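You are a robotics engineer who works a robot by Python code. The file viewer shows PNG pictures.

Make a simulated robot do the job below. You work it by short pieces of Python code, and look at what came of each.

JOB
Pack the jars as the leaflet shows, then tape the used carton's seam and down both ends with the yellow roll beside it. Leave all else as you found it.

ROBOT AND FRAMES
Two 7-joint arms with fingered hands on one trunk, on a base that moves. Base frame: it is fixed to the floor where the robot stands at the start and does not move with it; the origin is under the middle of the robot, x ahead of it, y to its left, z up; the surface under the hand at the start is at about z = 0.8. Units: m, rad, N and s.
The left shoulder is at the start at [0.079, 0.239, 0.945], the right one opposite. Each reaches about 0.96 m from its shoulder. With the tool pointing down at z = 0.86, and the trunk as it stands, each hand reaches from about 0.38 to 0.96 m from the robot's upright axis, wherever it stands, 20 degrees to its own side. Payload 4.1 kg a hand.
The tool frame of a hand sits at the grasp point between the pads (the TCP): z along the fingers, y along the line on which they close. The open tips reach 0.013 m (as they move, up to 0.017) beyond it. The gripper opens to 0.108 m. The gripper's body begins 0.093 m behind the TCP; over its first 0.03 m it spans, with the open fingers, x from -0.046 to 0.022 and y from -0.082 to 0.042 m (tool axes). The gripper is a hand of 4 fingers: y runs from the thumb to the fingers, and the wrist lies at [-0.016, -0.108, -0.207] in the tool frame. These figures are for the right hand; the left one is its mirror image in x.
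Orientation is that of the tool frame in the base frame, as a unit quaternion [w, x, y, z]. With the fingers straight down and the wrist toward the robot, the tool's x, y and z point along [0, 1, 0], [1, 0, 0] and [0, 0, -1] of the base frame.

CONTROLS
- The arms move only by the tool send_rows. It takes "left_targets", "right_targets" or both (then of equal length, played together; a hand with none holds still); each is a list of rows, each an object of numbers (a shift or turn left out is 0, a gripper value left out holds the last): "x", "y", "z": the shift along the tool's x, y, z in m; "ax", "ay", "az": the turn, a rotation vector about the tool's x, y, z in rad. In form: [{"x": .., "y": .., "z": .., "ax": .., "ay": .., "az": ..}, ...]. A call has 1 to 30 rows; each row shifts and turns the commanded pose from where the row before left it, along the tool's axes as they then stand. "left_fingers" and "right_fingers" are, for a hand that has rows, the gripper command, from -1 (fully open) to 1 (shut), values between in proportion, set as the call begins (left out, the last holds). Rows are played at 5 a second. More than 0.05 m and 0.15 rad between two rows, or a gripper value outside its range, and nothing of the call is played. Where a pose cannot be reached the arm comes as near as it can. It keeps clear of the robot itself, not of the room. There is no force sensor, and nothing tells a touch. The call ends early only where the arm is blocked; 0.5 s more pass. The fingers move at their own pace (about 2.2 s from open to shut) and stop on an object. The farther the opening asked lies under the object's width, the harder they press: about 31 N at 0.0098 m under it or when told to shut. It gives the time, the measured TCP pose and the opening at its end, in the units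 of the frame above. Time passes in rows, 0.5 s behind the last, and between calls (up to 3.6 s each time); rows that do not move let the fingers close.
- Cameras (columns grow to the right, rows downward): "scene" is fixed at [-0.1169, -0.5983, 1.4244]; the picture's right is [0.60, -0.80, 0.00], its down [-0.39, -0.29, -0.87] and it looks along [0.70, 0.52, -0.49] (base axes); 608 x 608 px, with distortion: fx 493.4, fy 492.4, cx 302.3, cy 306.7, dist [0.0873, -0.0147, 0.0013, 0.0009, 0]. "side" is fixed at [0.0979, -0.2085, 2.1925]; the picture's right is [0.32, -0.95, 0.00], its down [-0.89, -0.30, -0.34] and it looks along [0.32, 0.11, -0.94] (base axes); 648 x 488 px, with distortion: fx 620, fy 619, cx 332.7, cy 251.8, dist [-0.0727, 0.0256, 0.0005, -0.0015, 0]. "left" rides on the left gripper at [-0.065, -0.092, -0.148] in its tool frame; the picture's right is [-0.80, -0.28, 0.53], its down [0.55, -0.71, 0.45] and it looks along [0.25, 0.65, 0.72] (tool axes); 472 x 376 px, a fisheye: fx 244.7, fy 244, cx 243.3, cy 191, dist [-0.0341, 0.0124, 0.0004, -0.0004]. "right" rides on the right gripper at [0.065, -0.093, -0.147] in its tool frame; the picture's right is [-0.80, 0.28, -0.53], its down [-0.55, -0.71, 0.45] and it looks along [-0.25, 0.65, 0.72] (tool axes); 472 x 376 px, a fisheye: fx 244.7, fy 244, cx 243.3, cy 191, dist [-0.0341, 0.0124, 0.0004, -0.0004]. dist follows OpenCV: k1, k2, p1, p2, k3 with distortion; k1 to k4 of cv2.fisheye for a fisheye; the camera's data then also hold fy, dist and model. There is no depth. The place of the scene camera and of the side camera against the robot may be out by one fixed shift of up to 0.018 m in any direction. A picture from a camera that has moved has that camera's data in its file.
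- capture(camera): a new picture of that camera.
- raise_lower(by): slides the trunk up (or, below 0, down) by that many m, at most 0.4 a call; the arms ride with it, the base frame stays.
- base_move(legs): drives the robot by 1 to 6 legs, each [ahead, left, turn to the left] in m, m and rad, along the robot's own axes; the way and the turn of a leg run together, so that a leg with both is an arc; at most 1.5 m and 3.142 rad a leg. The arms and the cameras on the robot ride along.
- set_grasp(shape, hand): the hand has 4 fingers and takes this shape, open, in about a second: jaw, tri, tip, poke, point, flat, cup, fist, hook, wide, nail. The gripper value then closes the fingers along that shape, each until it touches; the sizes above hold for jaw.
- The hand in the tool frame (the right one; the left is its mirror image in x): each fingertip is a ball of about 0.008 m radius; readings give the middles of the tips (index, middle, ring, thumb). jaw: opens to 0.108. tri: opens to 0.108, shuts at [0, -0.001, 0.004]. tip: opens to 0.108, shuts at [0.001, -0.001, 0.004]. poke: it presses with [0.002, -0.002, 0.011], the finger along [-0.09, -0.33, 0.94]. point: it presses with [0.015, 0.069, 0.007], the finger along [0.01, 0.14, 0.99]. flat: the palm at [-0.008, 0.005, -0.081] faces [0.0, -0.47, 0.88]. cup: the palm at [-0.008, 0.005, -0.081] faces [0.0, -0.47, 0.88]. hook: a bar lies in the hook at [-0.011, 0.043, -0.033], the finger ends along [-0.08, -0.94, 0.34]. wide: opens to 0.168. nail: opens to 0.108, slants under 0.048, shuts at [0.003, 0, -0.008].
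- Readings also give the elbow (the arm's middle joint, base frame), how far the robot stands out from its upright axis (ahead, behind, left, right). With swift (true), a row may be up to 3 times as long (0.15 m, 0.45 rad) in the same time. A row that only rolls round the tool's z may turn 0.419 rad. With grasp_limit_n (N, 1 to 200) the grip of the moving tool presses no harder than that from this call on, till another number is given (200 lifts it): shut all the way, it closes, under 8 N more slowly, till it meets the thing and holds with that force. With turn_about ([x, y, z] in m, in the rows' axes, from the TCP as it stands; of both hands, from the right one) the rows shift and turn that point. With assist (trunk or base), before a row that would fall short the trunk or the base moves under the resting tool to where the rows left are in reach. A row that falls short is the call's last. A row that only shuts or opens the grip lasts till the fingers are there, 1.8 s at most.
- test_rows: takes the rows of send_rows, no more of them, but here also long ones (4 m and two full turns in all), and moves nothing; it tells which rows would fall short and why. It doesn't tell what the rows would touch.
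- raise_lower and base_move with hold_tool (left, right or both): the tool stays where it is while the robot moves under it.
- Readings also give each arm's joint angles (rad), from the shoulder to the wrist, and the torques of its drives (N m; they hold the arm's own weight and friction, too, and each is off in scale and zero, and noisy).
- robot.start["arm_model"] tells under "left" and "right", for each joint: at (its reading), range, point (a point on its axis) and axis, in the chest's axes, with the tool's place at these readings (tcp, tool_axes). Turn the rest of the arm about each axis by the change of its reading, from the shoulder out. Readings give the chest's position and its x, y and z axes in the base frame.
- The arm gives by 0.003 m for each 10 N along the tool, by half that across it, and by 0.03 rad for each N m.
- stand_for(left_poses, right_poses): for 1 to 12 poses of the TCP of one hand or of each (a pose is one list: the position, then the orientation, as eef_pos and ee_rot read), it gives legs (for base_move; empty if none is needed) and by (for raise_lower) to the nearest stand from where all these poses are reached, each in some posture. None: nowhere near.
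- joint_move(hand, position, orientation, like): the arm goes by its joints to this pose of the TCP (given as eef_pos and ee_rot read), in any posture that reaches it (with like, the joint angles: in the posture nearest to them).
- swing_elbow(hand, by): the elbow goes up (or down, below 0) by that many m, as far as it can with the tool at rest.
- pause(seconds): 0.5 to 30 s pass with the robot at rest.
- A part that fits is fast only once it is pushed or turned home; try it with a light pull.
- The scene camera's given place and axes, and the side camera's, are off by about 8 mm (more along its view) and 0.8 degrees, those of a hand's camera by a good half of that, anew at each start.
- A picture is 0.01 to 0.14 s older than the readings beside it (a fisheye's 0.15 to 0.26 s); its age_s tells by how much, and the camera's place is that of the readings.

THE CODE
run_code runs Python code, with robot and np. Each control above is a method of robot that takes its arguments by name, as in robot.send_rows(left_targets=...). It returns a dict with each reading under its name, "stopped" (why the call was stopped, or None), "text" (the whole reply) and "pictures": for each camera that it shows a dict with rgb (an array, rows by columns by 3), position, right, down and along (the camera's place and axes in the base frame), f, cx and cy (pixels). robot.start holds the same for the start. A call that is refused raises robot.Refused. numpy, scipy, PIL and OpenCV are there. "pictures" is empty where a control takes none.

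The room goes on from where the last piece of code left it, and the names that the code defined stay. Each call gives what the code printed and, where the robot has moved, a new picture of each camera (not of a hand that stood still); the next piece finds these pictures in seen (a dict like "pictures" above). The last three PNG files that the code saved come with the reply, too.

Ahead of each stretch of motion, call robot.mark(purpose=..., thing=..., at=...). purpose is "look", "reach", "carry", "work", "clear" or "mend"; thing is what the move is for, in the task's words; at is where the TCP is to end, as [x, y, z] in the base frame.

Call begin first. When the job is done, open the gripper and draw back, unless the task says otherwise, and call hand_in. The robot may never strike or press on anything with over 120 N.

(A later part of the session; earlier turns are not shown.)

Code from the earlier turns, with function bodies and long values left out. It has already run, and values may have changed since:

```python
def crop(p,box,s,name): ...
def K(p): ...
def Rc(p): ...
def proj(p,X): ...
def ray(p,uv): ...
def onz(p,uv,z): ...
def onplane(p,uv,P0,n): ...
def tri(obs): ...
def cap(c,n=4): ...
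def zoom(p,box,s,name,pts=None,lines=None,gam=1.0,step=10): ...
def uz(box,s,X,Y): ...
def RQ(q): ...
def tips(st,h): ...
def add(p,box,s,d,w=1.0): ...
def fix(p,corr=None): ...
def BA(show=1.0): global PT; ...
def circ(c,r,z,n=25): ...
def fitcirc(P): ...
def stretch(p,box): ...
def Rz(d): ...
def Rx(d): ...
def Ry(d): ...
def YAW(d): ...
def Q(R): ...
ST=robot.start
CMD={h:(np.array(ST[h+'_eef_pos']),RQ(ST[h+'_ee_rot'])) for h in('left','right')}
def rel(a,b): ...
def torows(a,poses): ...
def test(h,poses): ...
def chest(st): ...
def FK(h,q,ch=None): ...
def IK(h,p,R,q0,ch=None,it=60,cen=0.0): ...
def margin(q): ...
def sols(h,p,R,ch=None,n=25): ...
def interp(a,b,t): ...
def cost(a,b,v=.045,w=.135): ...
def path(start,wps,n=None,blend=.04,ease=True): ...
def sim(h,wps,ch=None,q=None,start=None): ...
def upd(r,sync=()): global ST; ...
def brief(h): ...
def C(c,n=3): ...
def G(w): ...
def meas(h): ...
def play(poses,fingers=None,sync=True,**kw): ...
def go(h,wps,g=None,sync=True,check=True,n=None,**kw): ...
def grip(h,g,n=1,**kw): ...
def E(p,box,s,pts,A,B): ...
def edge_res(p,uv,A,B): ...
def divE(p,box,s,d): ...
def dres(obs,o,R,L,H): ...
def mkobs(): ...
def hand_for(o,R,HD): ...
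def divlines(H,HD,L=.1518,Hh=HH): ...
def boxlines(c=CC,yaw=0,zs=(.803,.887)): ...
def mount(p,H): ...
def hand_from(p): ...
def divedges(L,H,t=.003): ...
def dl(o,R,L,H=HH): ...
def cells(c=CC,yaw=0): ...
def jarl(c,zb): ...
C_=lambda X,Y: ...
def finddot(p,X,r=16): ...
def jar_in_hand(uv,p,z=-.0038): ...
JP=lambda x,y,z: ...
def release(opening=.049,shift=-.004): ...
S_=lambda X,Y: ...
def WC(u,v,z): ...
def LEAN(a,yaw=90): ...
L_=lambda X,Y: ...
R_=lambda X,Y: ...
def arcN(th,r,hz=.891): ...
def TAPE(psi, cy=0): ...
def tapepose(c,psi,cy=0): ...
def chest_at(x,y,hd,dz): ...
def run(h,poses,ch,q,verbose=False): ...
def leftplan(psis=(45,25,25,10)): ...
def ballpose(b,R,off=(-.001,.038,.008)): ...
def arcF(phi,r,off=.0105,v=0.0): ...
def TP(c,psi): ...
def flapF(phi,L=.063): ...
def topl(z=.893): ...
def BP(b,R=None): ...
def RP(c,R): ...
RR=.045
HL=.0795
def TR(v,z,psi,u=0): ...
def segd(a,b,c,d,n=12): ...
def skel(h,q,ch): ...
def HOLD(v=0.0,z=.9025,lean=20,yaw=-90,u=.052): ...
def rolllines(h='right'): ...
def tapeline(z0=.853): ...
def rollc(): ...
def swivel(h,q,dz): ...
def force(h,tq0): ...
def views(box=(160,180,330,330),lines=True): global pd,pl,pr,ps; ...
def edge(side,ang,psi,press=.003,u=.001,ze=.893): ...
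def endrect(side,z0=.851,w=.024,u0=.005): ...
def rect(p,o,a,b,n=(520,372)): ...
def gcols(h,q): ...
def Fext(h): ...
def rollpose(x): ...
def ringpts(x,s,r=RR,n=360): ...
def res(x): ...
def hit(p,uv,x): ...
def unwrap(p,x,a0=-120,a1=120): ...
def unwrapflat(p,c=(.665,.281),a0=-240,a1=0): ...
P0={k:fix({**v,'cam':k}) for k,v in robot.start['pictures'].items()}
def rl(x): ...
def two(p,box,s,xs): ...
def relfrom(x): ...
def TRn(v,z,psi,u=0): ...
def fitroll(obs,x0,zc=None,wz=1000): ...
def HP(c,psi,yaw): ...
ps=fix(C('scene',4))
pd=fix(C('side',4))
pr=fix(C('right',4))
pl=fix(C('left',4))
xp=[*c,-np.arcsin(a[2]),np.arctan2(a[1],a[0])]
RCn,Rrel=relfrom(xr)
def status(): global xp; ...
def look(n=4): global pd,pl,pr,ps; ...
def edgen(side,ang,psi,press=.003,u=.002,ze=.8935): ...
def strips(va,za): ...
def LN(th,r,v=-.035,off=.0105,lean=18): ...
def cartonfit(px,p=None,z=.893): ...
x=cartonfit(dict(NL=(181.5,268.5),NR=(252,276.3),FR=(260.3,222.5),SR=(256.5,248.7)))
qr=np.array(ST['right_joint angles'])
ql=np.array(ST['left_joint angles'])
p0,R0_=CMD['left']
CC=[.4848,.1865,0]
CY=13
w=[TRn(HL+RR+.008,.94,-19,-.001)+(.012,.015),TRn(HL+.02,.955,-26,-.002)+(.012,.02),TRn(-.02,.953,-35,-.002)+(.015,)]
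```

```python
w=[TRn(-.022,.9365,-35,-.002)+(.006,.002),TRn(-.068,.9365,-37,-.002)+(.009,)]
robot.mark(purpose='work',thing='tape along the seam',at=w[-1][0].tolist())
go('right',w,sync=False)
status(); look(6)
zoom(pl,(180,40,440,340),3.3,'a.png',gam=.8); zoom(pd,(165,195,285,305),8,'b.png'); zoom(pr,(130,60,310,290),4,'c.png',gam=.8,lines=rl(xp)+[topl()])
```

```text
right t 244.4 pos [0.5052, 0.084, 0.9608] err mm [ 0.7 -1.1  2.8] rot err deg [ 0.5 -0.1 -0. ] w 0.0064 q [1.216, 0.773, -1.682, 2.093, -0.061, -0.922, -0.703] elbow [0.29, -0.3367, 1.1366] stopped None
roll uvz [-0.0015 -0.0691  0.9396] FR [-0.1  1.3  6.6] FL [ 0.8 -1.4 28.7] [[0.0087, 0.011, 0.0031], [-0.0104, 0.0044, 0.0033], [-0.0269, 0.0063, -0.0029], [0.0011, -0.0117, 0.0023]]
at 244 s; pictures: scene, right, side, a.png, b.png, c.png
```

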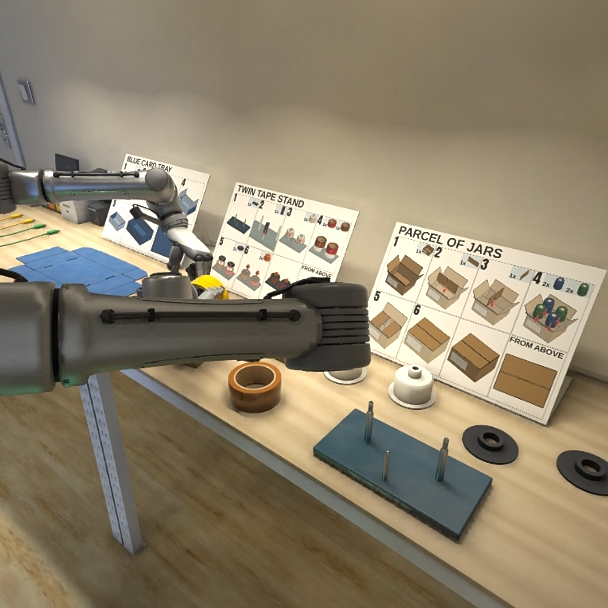

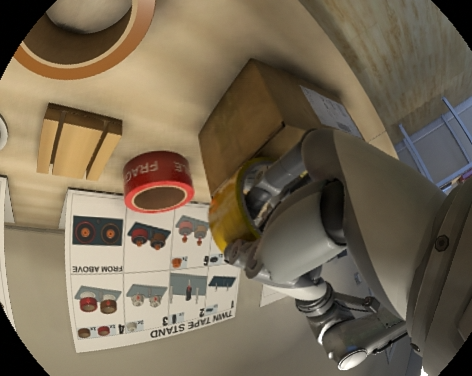

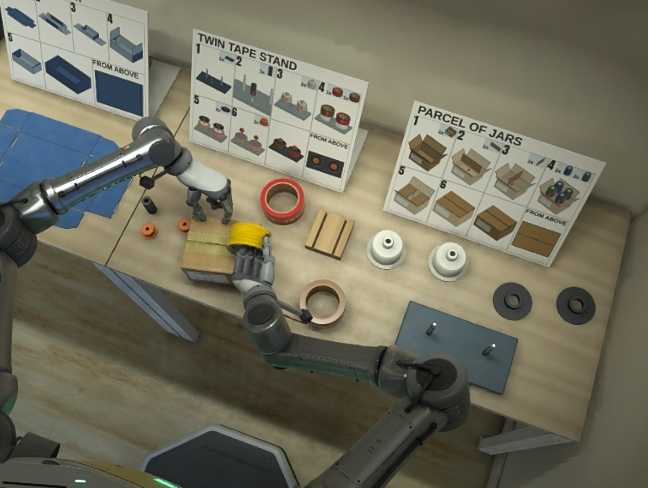

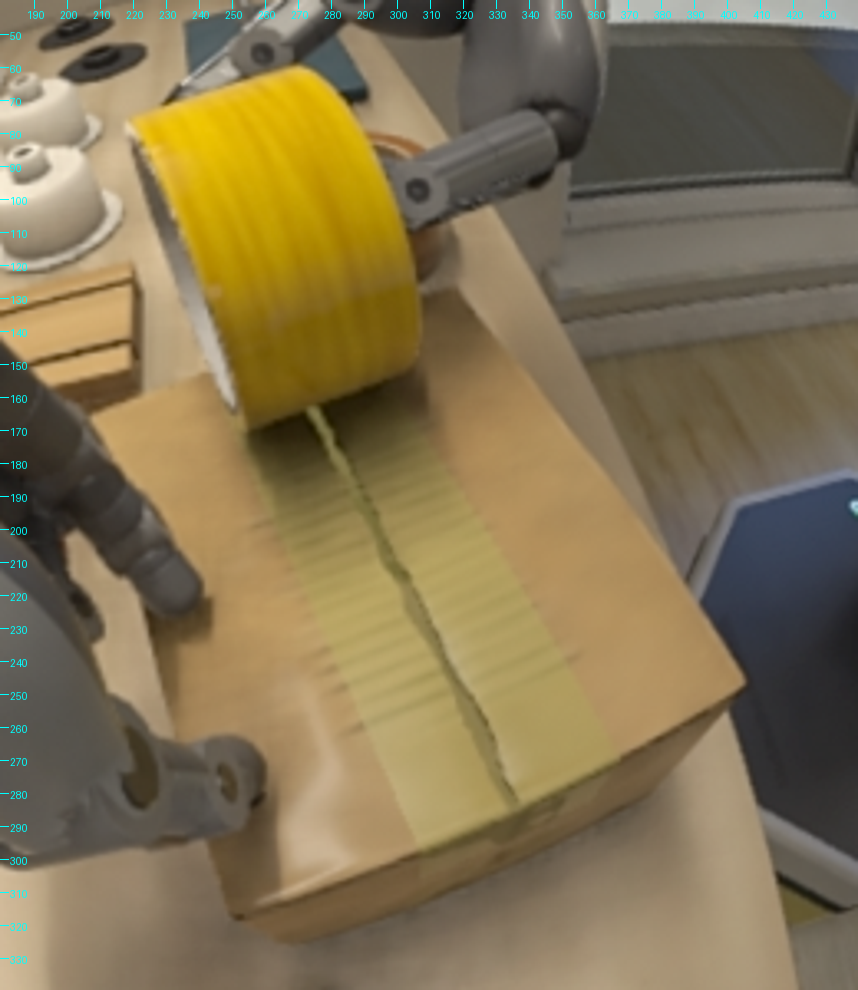

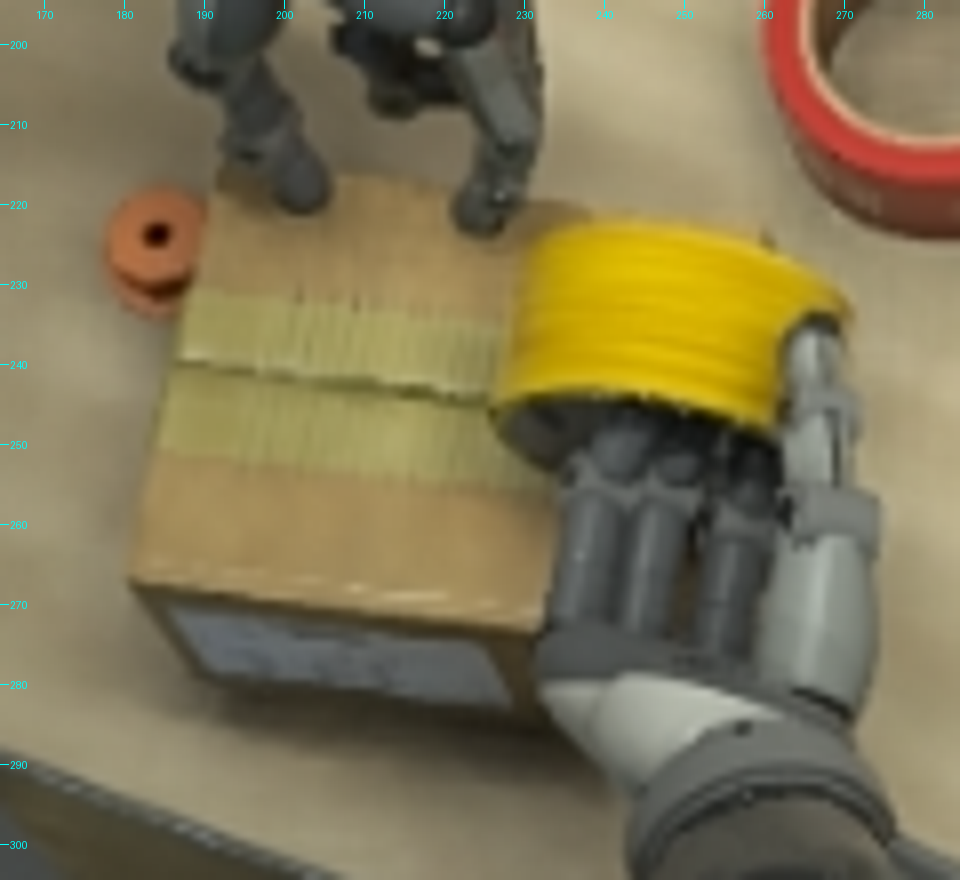

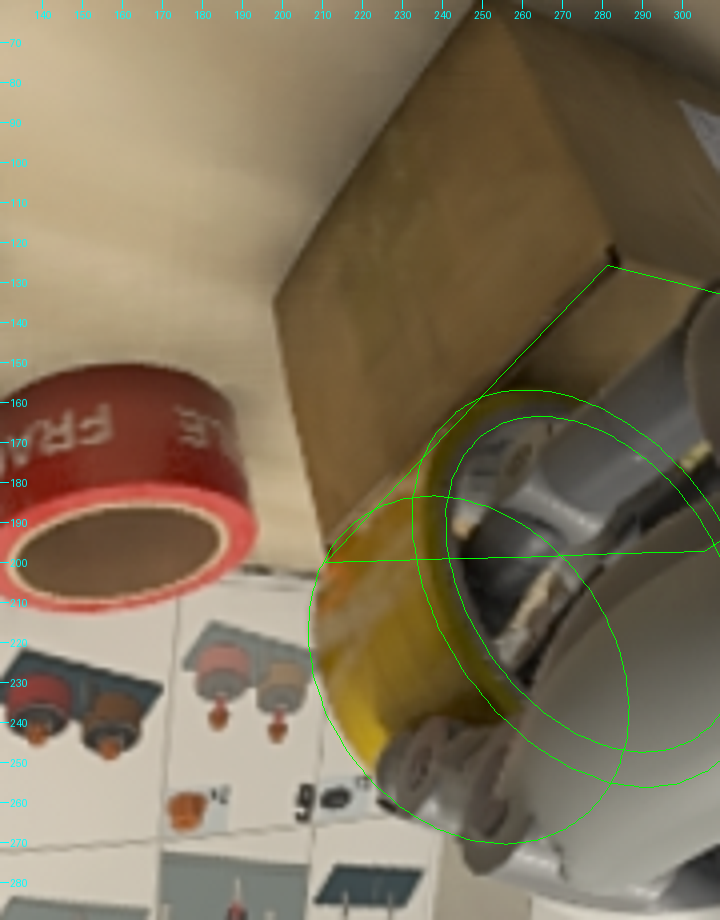

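```python
w=[edgen(-1,a,-37-(90-a)/18,.003,u=-.002,ze=.8938)+(.009,.003) for a in (90,72,54,36,18,0)]+[TRn(-HL-RR+.0035,.8545,-42,-.002)+(.008,)]
robot.mark(purpose='work',thing='tape down the right end',at=w[-1][0].tolist())
go('right',w,sync=False)
status(); look(6)
zoom(pl,(180,60,440,340),3.3,'a.png',gam=.8); zoom(pd,(170,200,310,320),7,'b.png',lines=[topl()]); zoom(pr,(130,60,340,290),4,'c.png',gam=.7)
```

```text
right t 247.9 pos [0.5196, 0.0286, 0.874] err mm [ 2.8 -3.2  1.2] rot err deg [ 0.5  0.5 -0.5] w 0.0069 q [0.956, 0.829, -1.6, 1.906, -0.323, -0.658, -0.616] elbow [0.2343, -0.3817, 1.0672] stopped None
roll uvz [ 0.0002 -0.1246  0.856 ] FR [ 3.5 -2.2  3.9] FL [ 0.1 -1.  29.1] [[0.0065, 0.0101, 0.0022], [-0.0141, 0.0021, 0.002], [-0.0272, 0.0037, -0.0022], [0.0001, -0.0137, 0.002]]
at 248 s; pictures: scene, right, side, a.png, b.png, c.png
```

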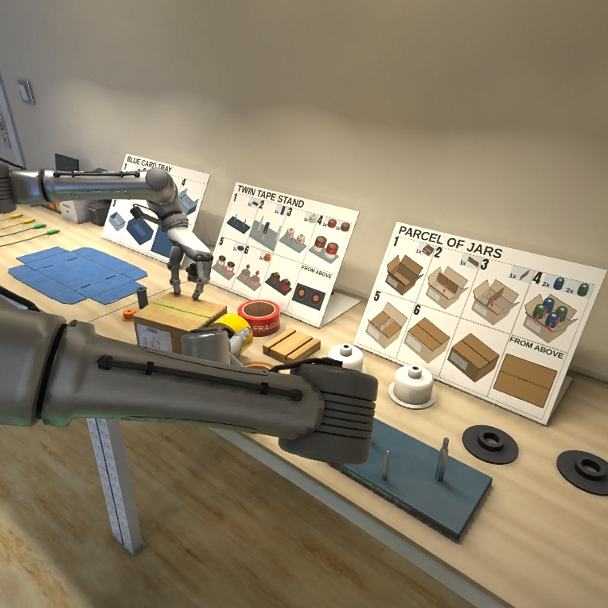

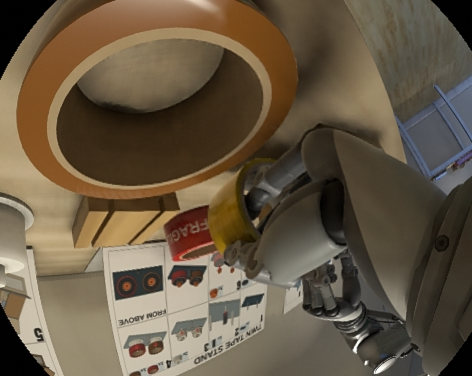

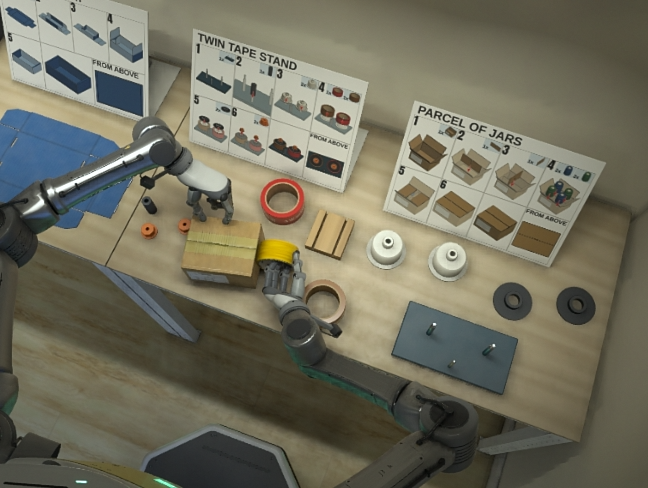

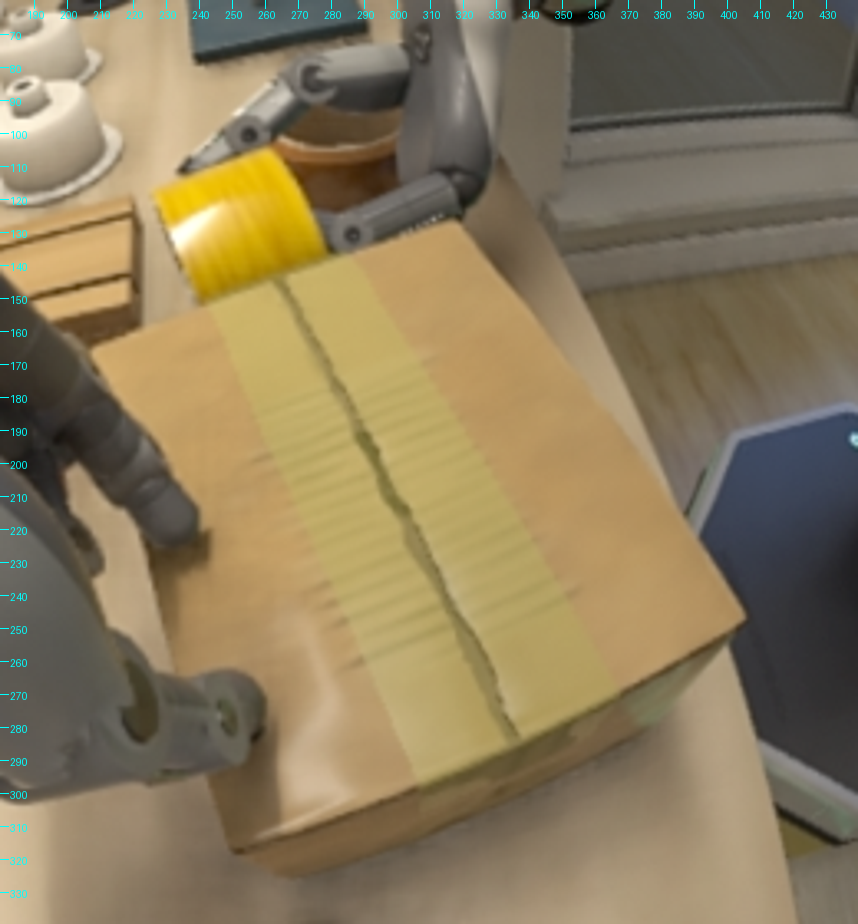

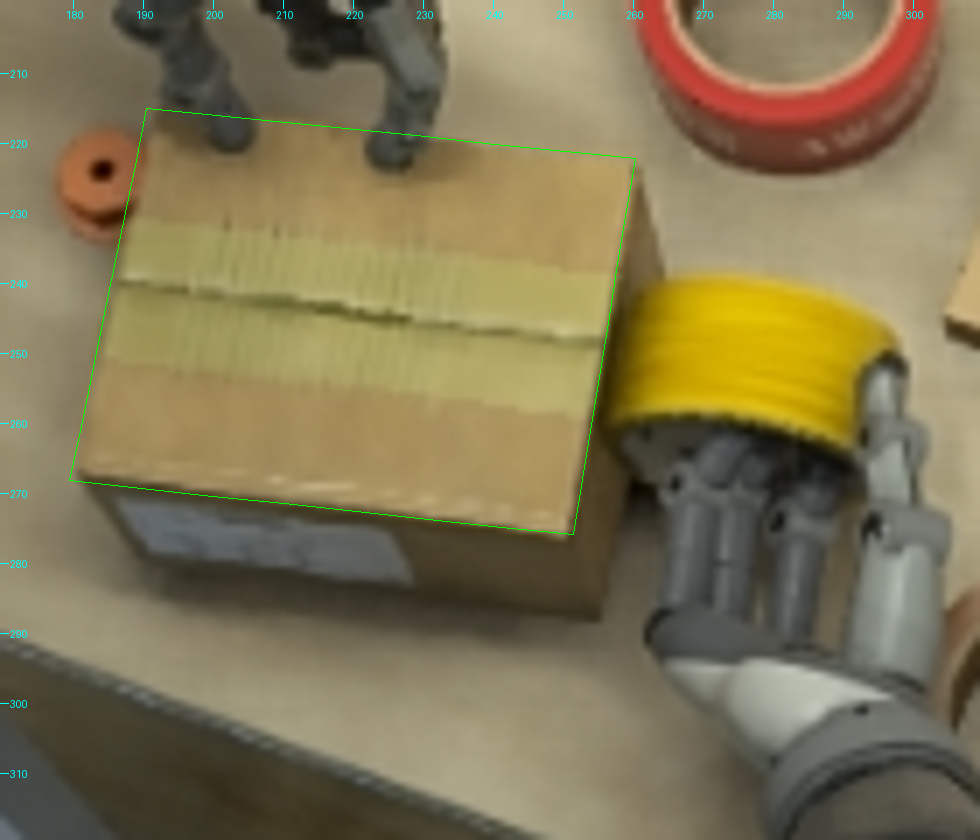

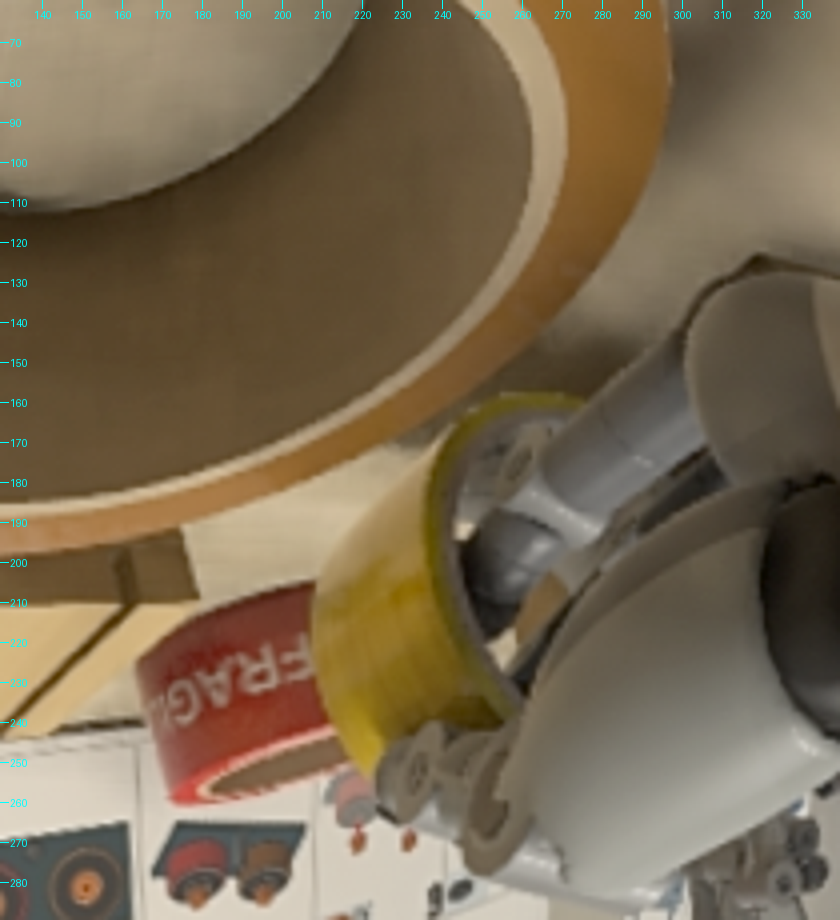

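```python
zoom(ps,(165,285,285,385),8,'a.png',gam=.8,lines=None)
zoom(pd,(240,225,360,335),8,'b.png',gam=.7)
zoom(P0['side'],(240,225,360,335),8,'c.png',gam=.7)
```

```text
at 248 s; pictures: a.png, b.png, c.png
```

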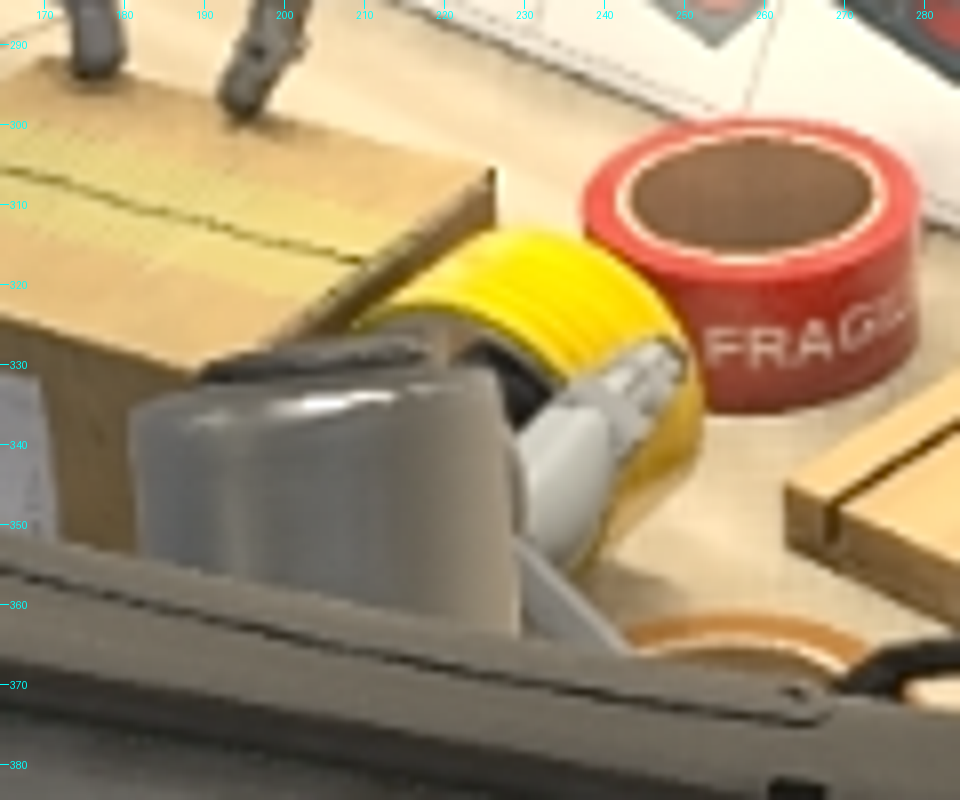

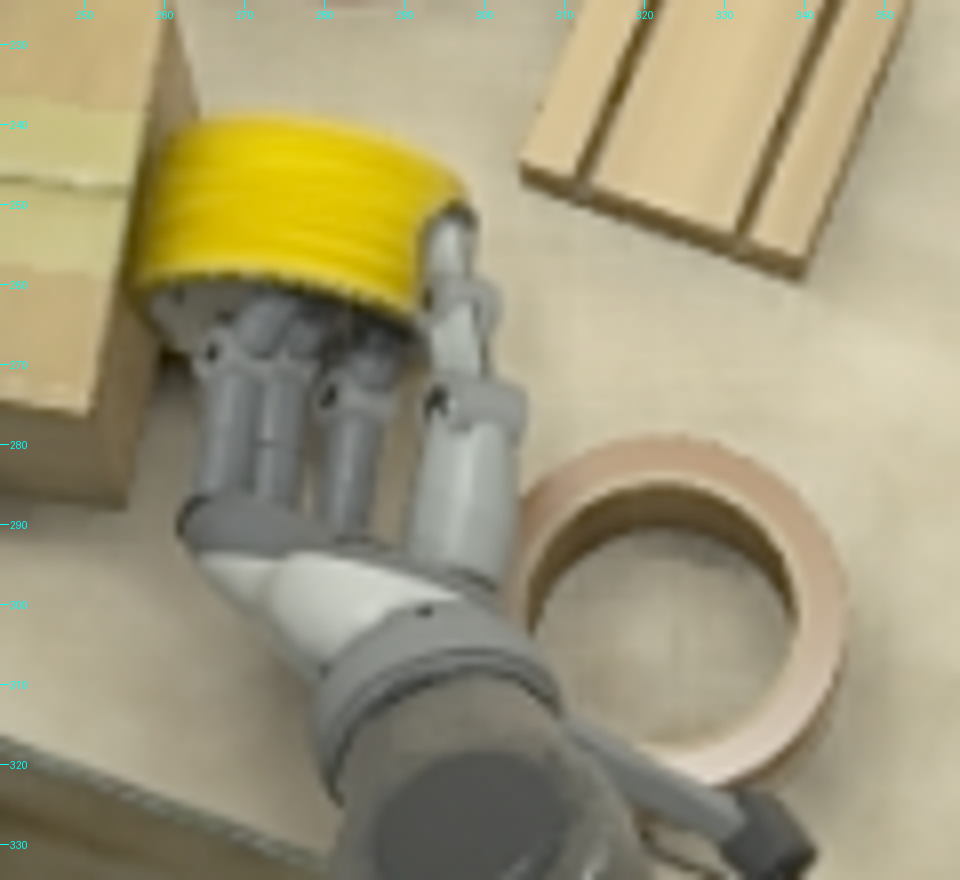

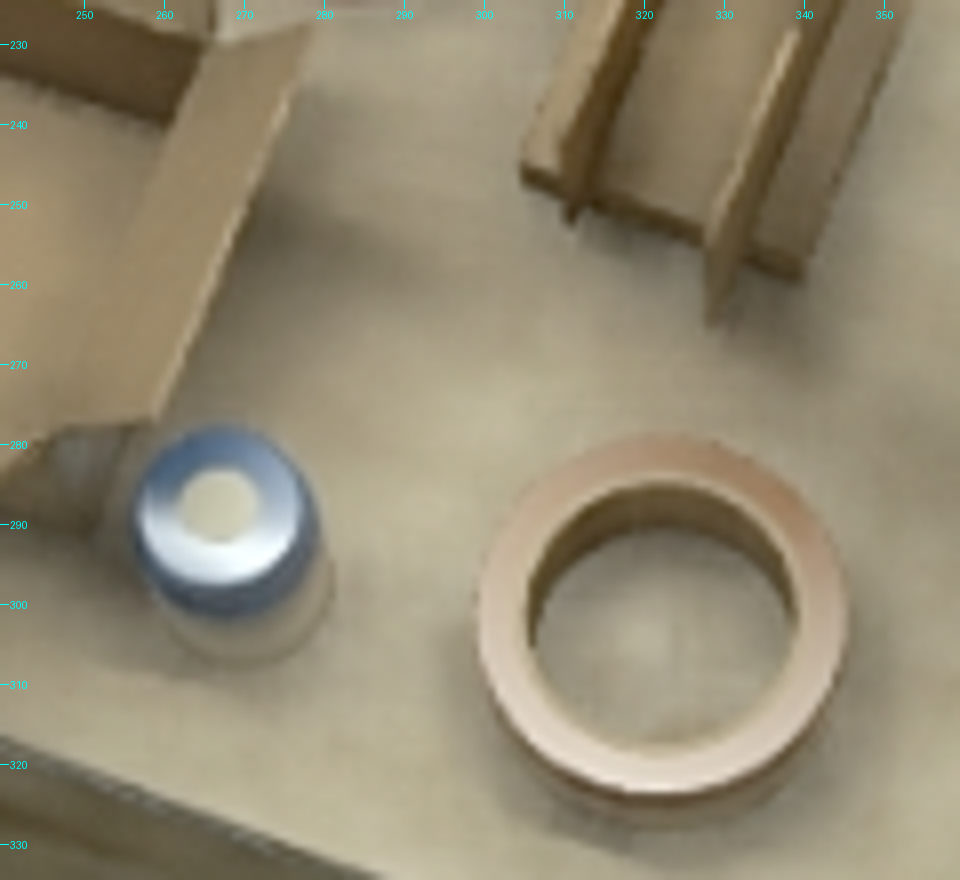

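```python
e=TRn(-HL-RR+.0075,.8505,-47,-.003)
pR=path(CMD['right'],[e+(.003,)]); pR+=[pR[-1]]*2
play({'right':pR},sync=False)
status(); look(6)
zoom(pl,(180,60,440,340),3.3,'a.png',gam=.8); zoom(pd,(170,200,310,320),7,'b.png',lines=[topl()]+rl(xp)); zoom(pr,(130,60,340,290),4,'c.png',gam=.7,lines=rl(xp))
```

```text
right t 249.6 pos [0.5174, 0.0297, 0.8661] err mm [ 2.1 -4.4  0.6] rot err deg [ 0.3  0.1 -0.6] w 0.0058 q [0.874, 0.819, -1.524, 1.866, -0.401, -0.585, -0.557] elbow [0.2214, -0.383, 1.0439] stopped None
roll uvz [-0.0015 -0.1217  0.8513] FR [ 6.  -2.8  3.3] FL [ 0.6 -1.7 28.3] [[0.0099, 0.0083, 0.002], [-0.0098, 0.0036, 0.0033], [-0.0284, 0.0062, -0.0008], [-0.0001, -0.0137, 0.0024]]
at 250 s; pictures: scene, right, side, a.png, b.png, c.png
```

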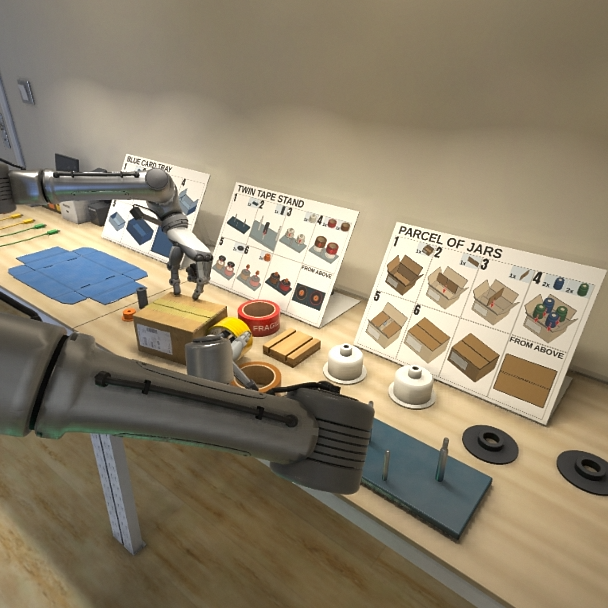

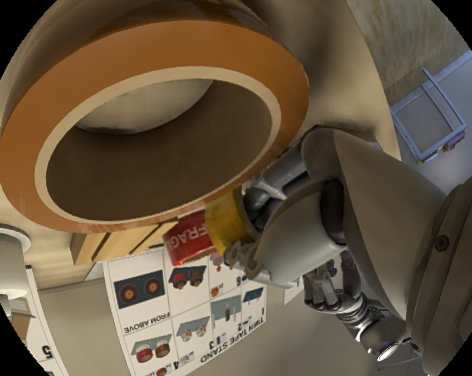

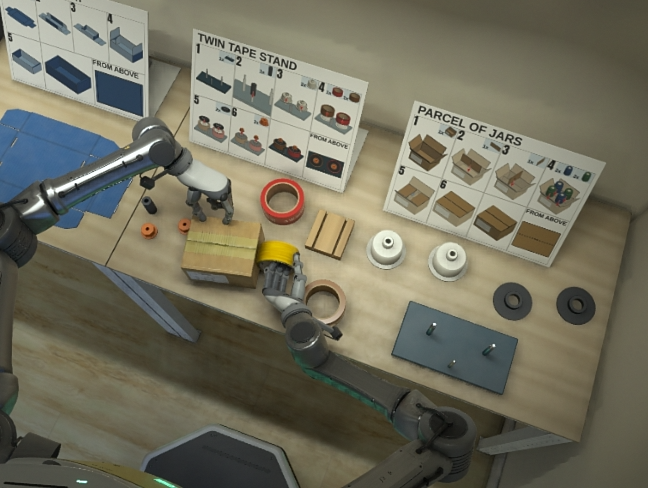

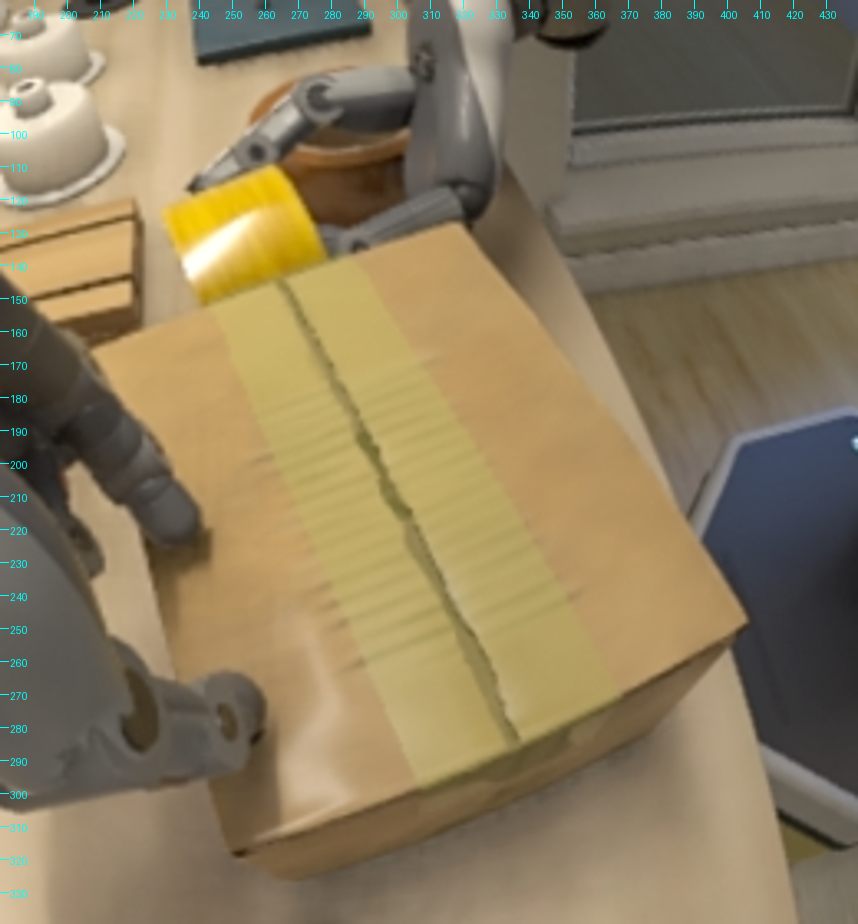

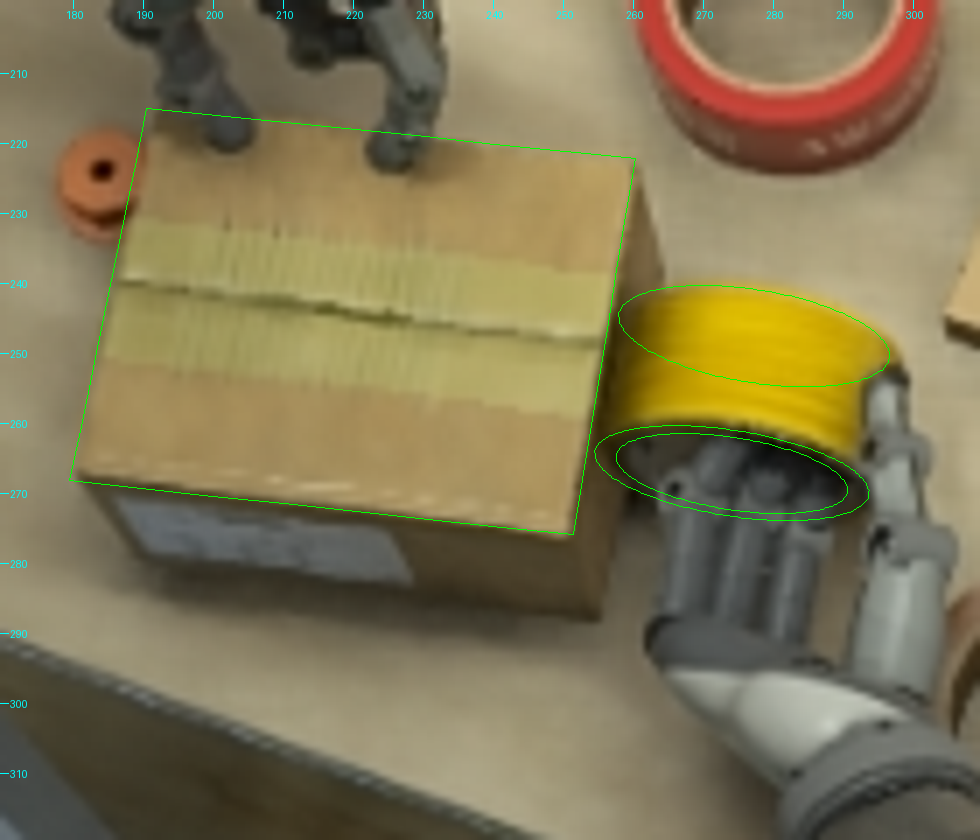

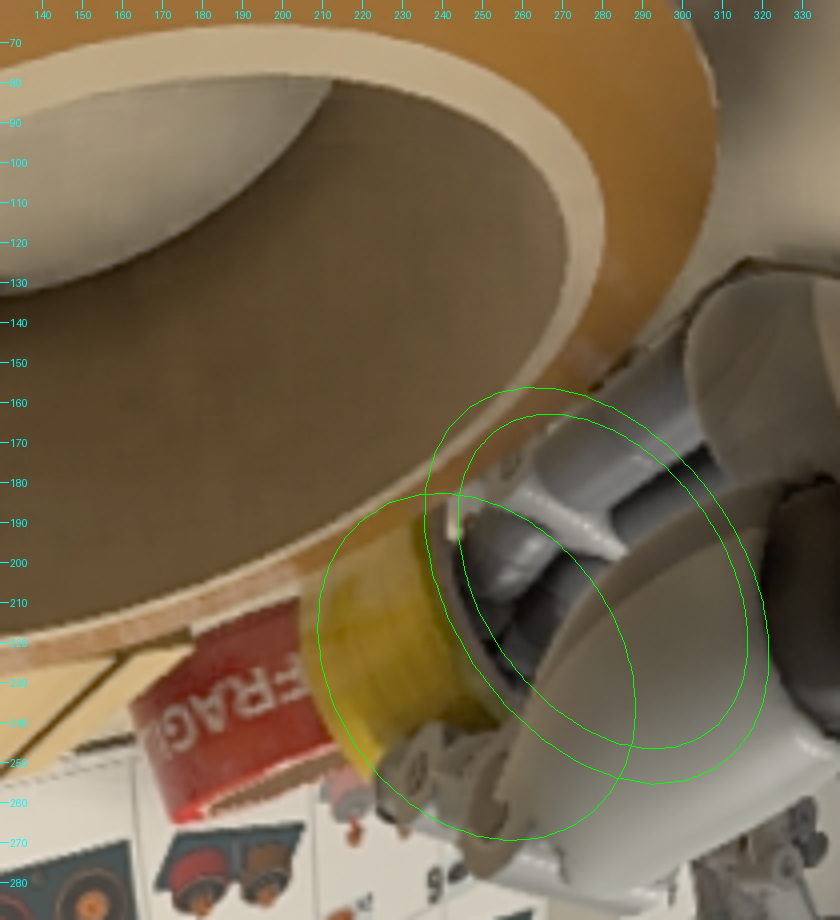

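```python
def TW(v,z,psi,th,u=0):
    R=Rz(CY)@Ry(th)@TAPE(psi,0)@Rrel.T; return (WC(u,v,z)-R@RCn,R)
w=[TW(-HL-RR-.006,.856,-46,6)+(.006,.003),TW(-HL-RR-.011,.861,-50,30)+(.02,.003),TW(-HL-RR-.012,.859,-62,60)+(.02,.003),TW(-HL-RR-.013,.856,-77,90)+(.02,)]
o=run('right',w[:0]+[x[:2] for x in w],None,np.array(ST['right_joint angles']),True)
ql=np.array(ST['left_joint angles']); print(np.round([min(segd(*a,*b) for a in skel('right',x[2],None) for b in skel('left',ql,None)) for x in o],2))
```

```text
right [0.523 0.022 0.872] [ 0.99  0.86 -1.59  1.91 -0.18 -0.58 -0.63] margin 0.61 err 0.000 elbow [ 0.24 -0.39  1.08]
right [0.529 0.018 0.873] [ 1.39  0.88 -1.85  1.93  0.58 -0.41 -0.73] margin 0.57 err 0.000 elbow [ 0.28 -0.36  1.2 ]
right [0.528 0.014 0.863] [ 1.83  0.59 -2.52  1.56  0.46  0.43  0.21] margin 0.02 err 0.007 elbow [ 0.32 -0.22  1.32]
right [0.519 0.011 0.858] [ 1.65  0.5  -2.41  1.05  0.12  1.02  1.02] margin 0.02 err 0.000 elbow [ 0.34 -0.21  1.25]
[0.29 0.28 0.26 0.25]
at 250 s; pictures: none, as the robot has not moved
```

```python
qr=np.array(ST['right_joint angles'])
for psis in [(-46,-50,-62,-77),(-44,-40,-40,-45),(-42,-30,-30,-45),(-40,-25,-15,-15)]:
    w=[TW(-HL-RR-.006,.856,psis[0],6)+(.006,.003),TW(-HL-RR-.011,.861,psis[1],30)+(.02,.003),TW(-HL-RR-.012,.859,psis[2],60)+(.02,.003),TW(-HL-RR-.013,.856,psis[3],90)+(.02,)]
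    P=path(CMD['right'],w); q=qr.copy(); tr=[]
    for a in P:
        q,e=IK('right',*a,q); tr.append(q.copy())
    tr=np.array(tr); print(psis,len(P),'maxstep',np.abs(np.diff(tr,axis=0)).max().round(2),'q6',tr[:,5].round(2),'end',tr[-1].round(2),FK('right',q)[2][3].round(2))
    print(robot.test_rows(right_targets=torows(CMD['right'],P))['text'][:200])
```

```text
(-46, -50, -62, -77) 15 maxstep 0.58 q6 [-0.58 -0.58 -0.57 -0.53 -0.46 -0.37 -0.26 -0.08  0.25  0.4   0.55  0.68  0.82  0.95  1.02] end [ 1.71  0.46 -2.55  1.09  0.29  1.02  0.93] [ 0.34 -0.19  1.26]
every row is in reach
right fingertips at the last pose, as now bent (base frame): [[0.507, 0.014, 0.856], [0.527, 0.017, 0.854], [0.542, 0.028, 0.858], [0.525, -0.002, 0.855]]
(-44, -40, -40, -45) 15 maxstep 1.07 q6 [-0.59 -0.59 -0.6  -0.58 -0.53 -0.44 -0.3   0.03  0.36  0.59  0.8   1.    1.23  1.49  1.74] end [ 1.44  0.16 -2.55  0.19  0.08  1.74  0.68] [ 0.33 -0.12  1.13]
every row is in reach
right fingertips at the last pose, as now bent (base frame): [[0.528, 0.015, 0.856], [0.543, 0.028, 0.854], [0.551, 0.045, 0.858], [0.553, 0.011, 0.855]]
(-42, -30, -30, -45) 15 maxstep 0.82 q6 [-0.59 -0.61 -0.63 -0.62 -0.57 -0.5  -0.35 -0.23 -0.59 -0.82 -1.   -1.16 -1.32 -1.51 -1.64] end [ 1.51  0.22 -1.68  0.52  2.44 -1.64 -2.08] [ 0.33 -0.11  1.18]
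every row is in reach
right fingertips at the last pose, as now bent (base frame): [[0.528, 0.015, 0.856], [0.543, 0.028, 0.854], [0.551, 0.045, 0.858], [0.552, 0.011, 0.855]]
(-40, -25, -15, -15) 16 maxstep 0.78 q6 [-0.6  -0.62 -0.65 -0.65 -0.63 -0.58 -0.49 -0.34 -0.38 -0.66 -0.89 -1.1  -1.31 -1.55 -1.93 -1.97] end [ 1.47 -0.06 -1.06  0.14  1.55 -1.97 -2.61] [ 0.3  -0.01  1.15]
right hand would fall short: row 16 (row 16: the arm is stretched; short by 0.002 m and 0.07 rad; no clear posture reaches the last pose from here; it does with the base 0.1 m ahead and 0.0 to the lef
at 250 s; pictures: scene, side
```

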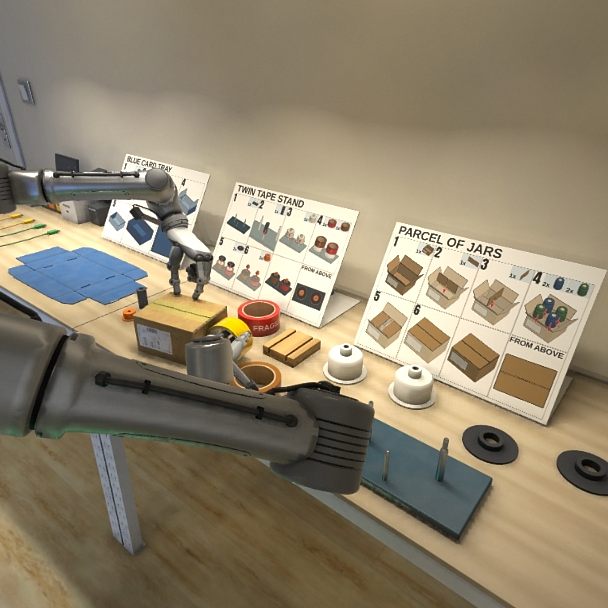

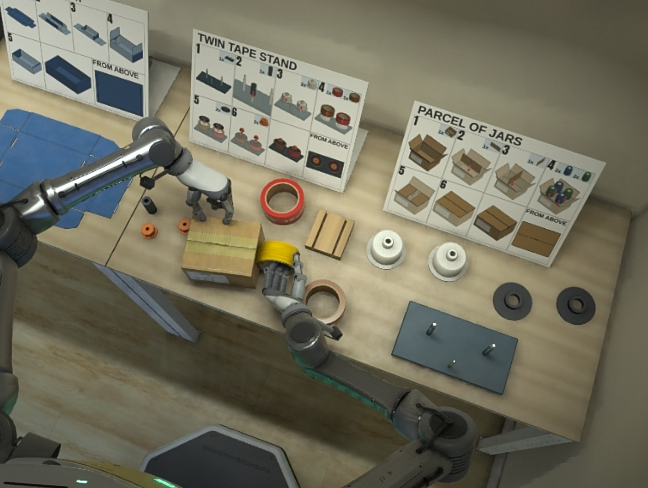

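```python
w=[TW(-HL-RR-.006,.856,-46,6)+(.006,.003),TW(-HL-RR-.011,.861,-48,28)+(.02,.003),TW(-HL-RR-.012,.861,-52,46)+(.02,)]
robot.mark(purpose='work',thing='tear the tape off the roll',at=w[-1][0].tolist())
go('right',w,sync=False)
status(); look(6)
zoom(pl,(180,40,440,320),3.3,'a.png',gam=.8); zoom(pd,(215,205,315,305),9,'b.png',gam=.7); zoom(pr,(130,60,360,290),4,'c.png',gam=.7)
```

```text
right t 252.0 pos [0.5335, 0.0154, 0.8705] err mm [ 2.  -1.2  0.3] rot err deg [ 0.4  0.3 -0.4] w 0.0062 q [1.861, 0.651, -2.414, 1.827, 1.087, 0.072, -0.672] elbow [0.3145, -0.2405, 1.3394] stopped None
roll uvz [ 0.002  -0.138   0.8616] FR [-2.2 -1.9  7.1] FL [ 0.   0.2 28.4] [[0.0091, 0.0101, 0.0036], [-0.0098, 0.0036, 0.0033], [-0.0274, 0.0073, -0.0008], [0.0015, -0.0121, 0.0024]]
at 252 s; pictures: scene, right, side, a.png, b.png, c.png
```

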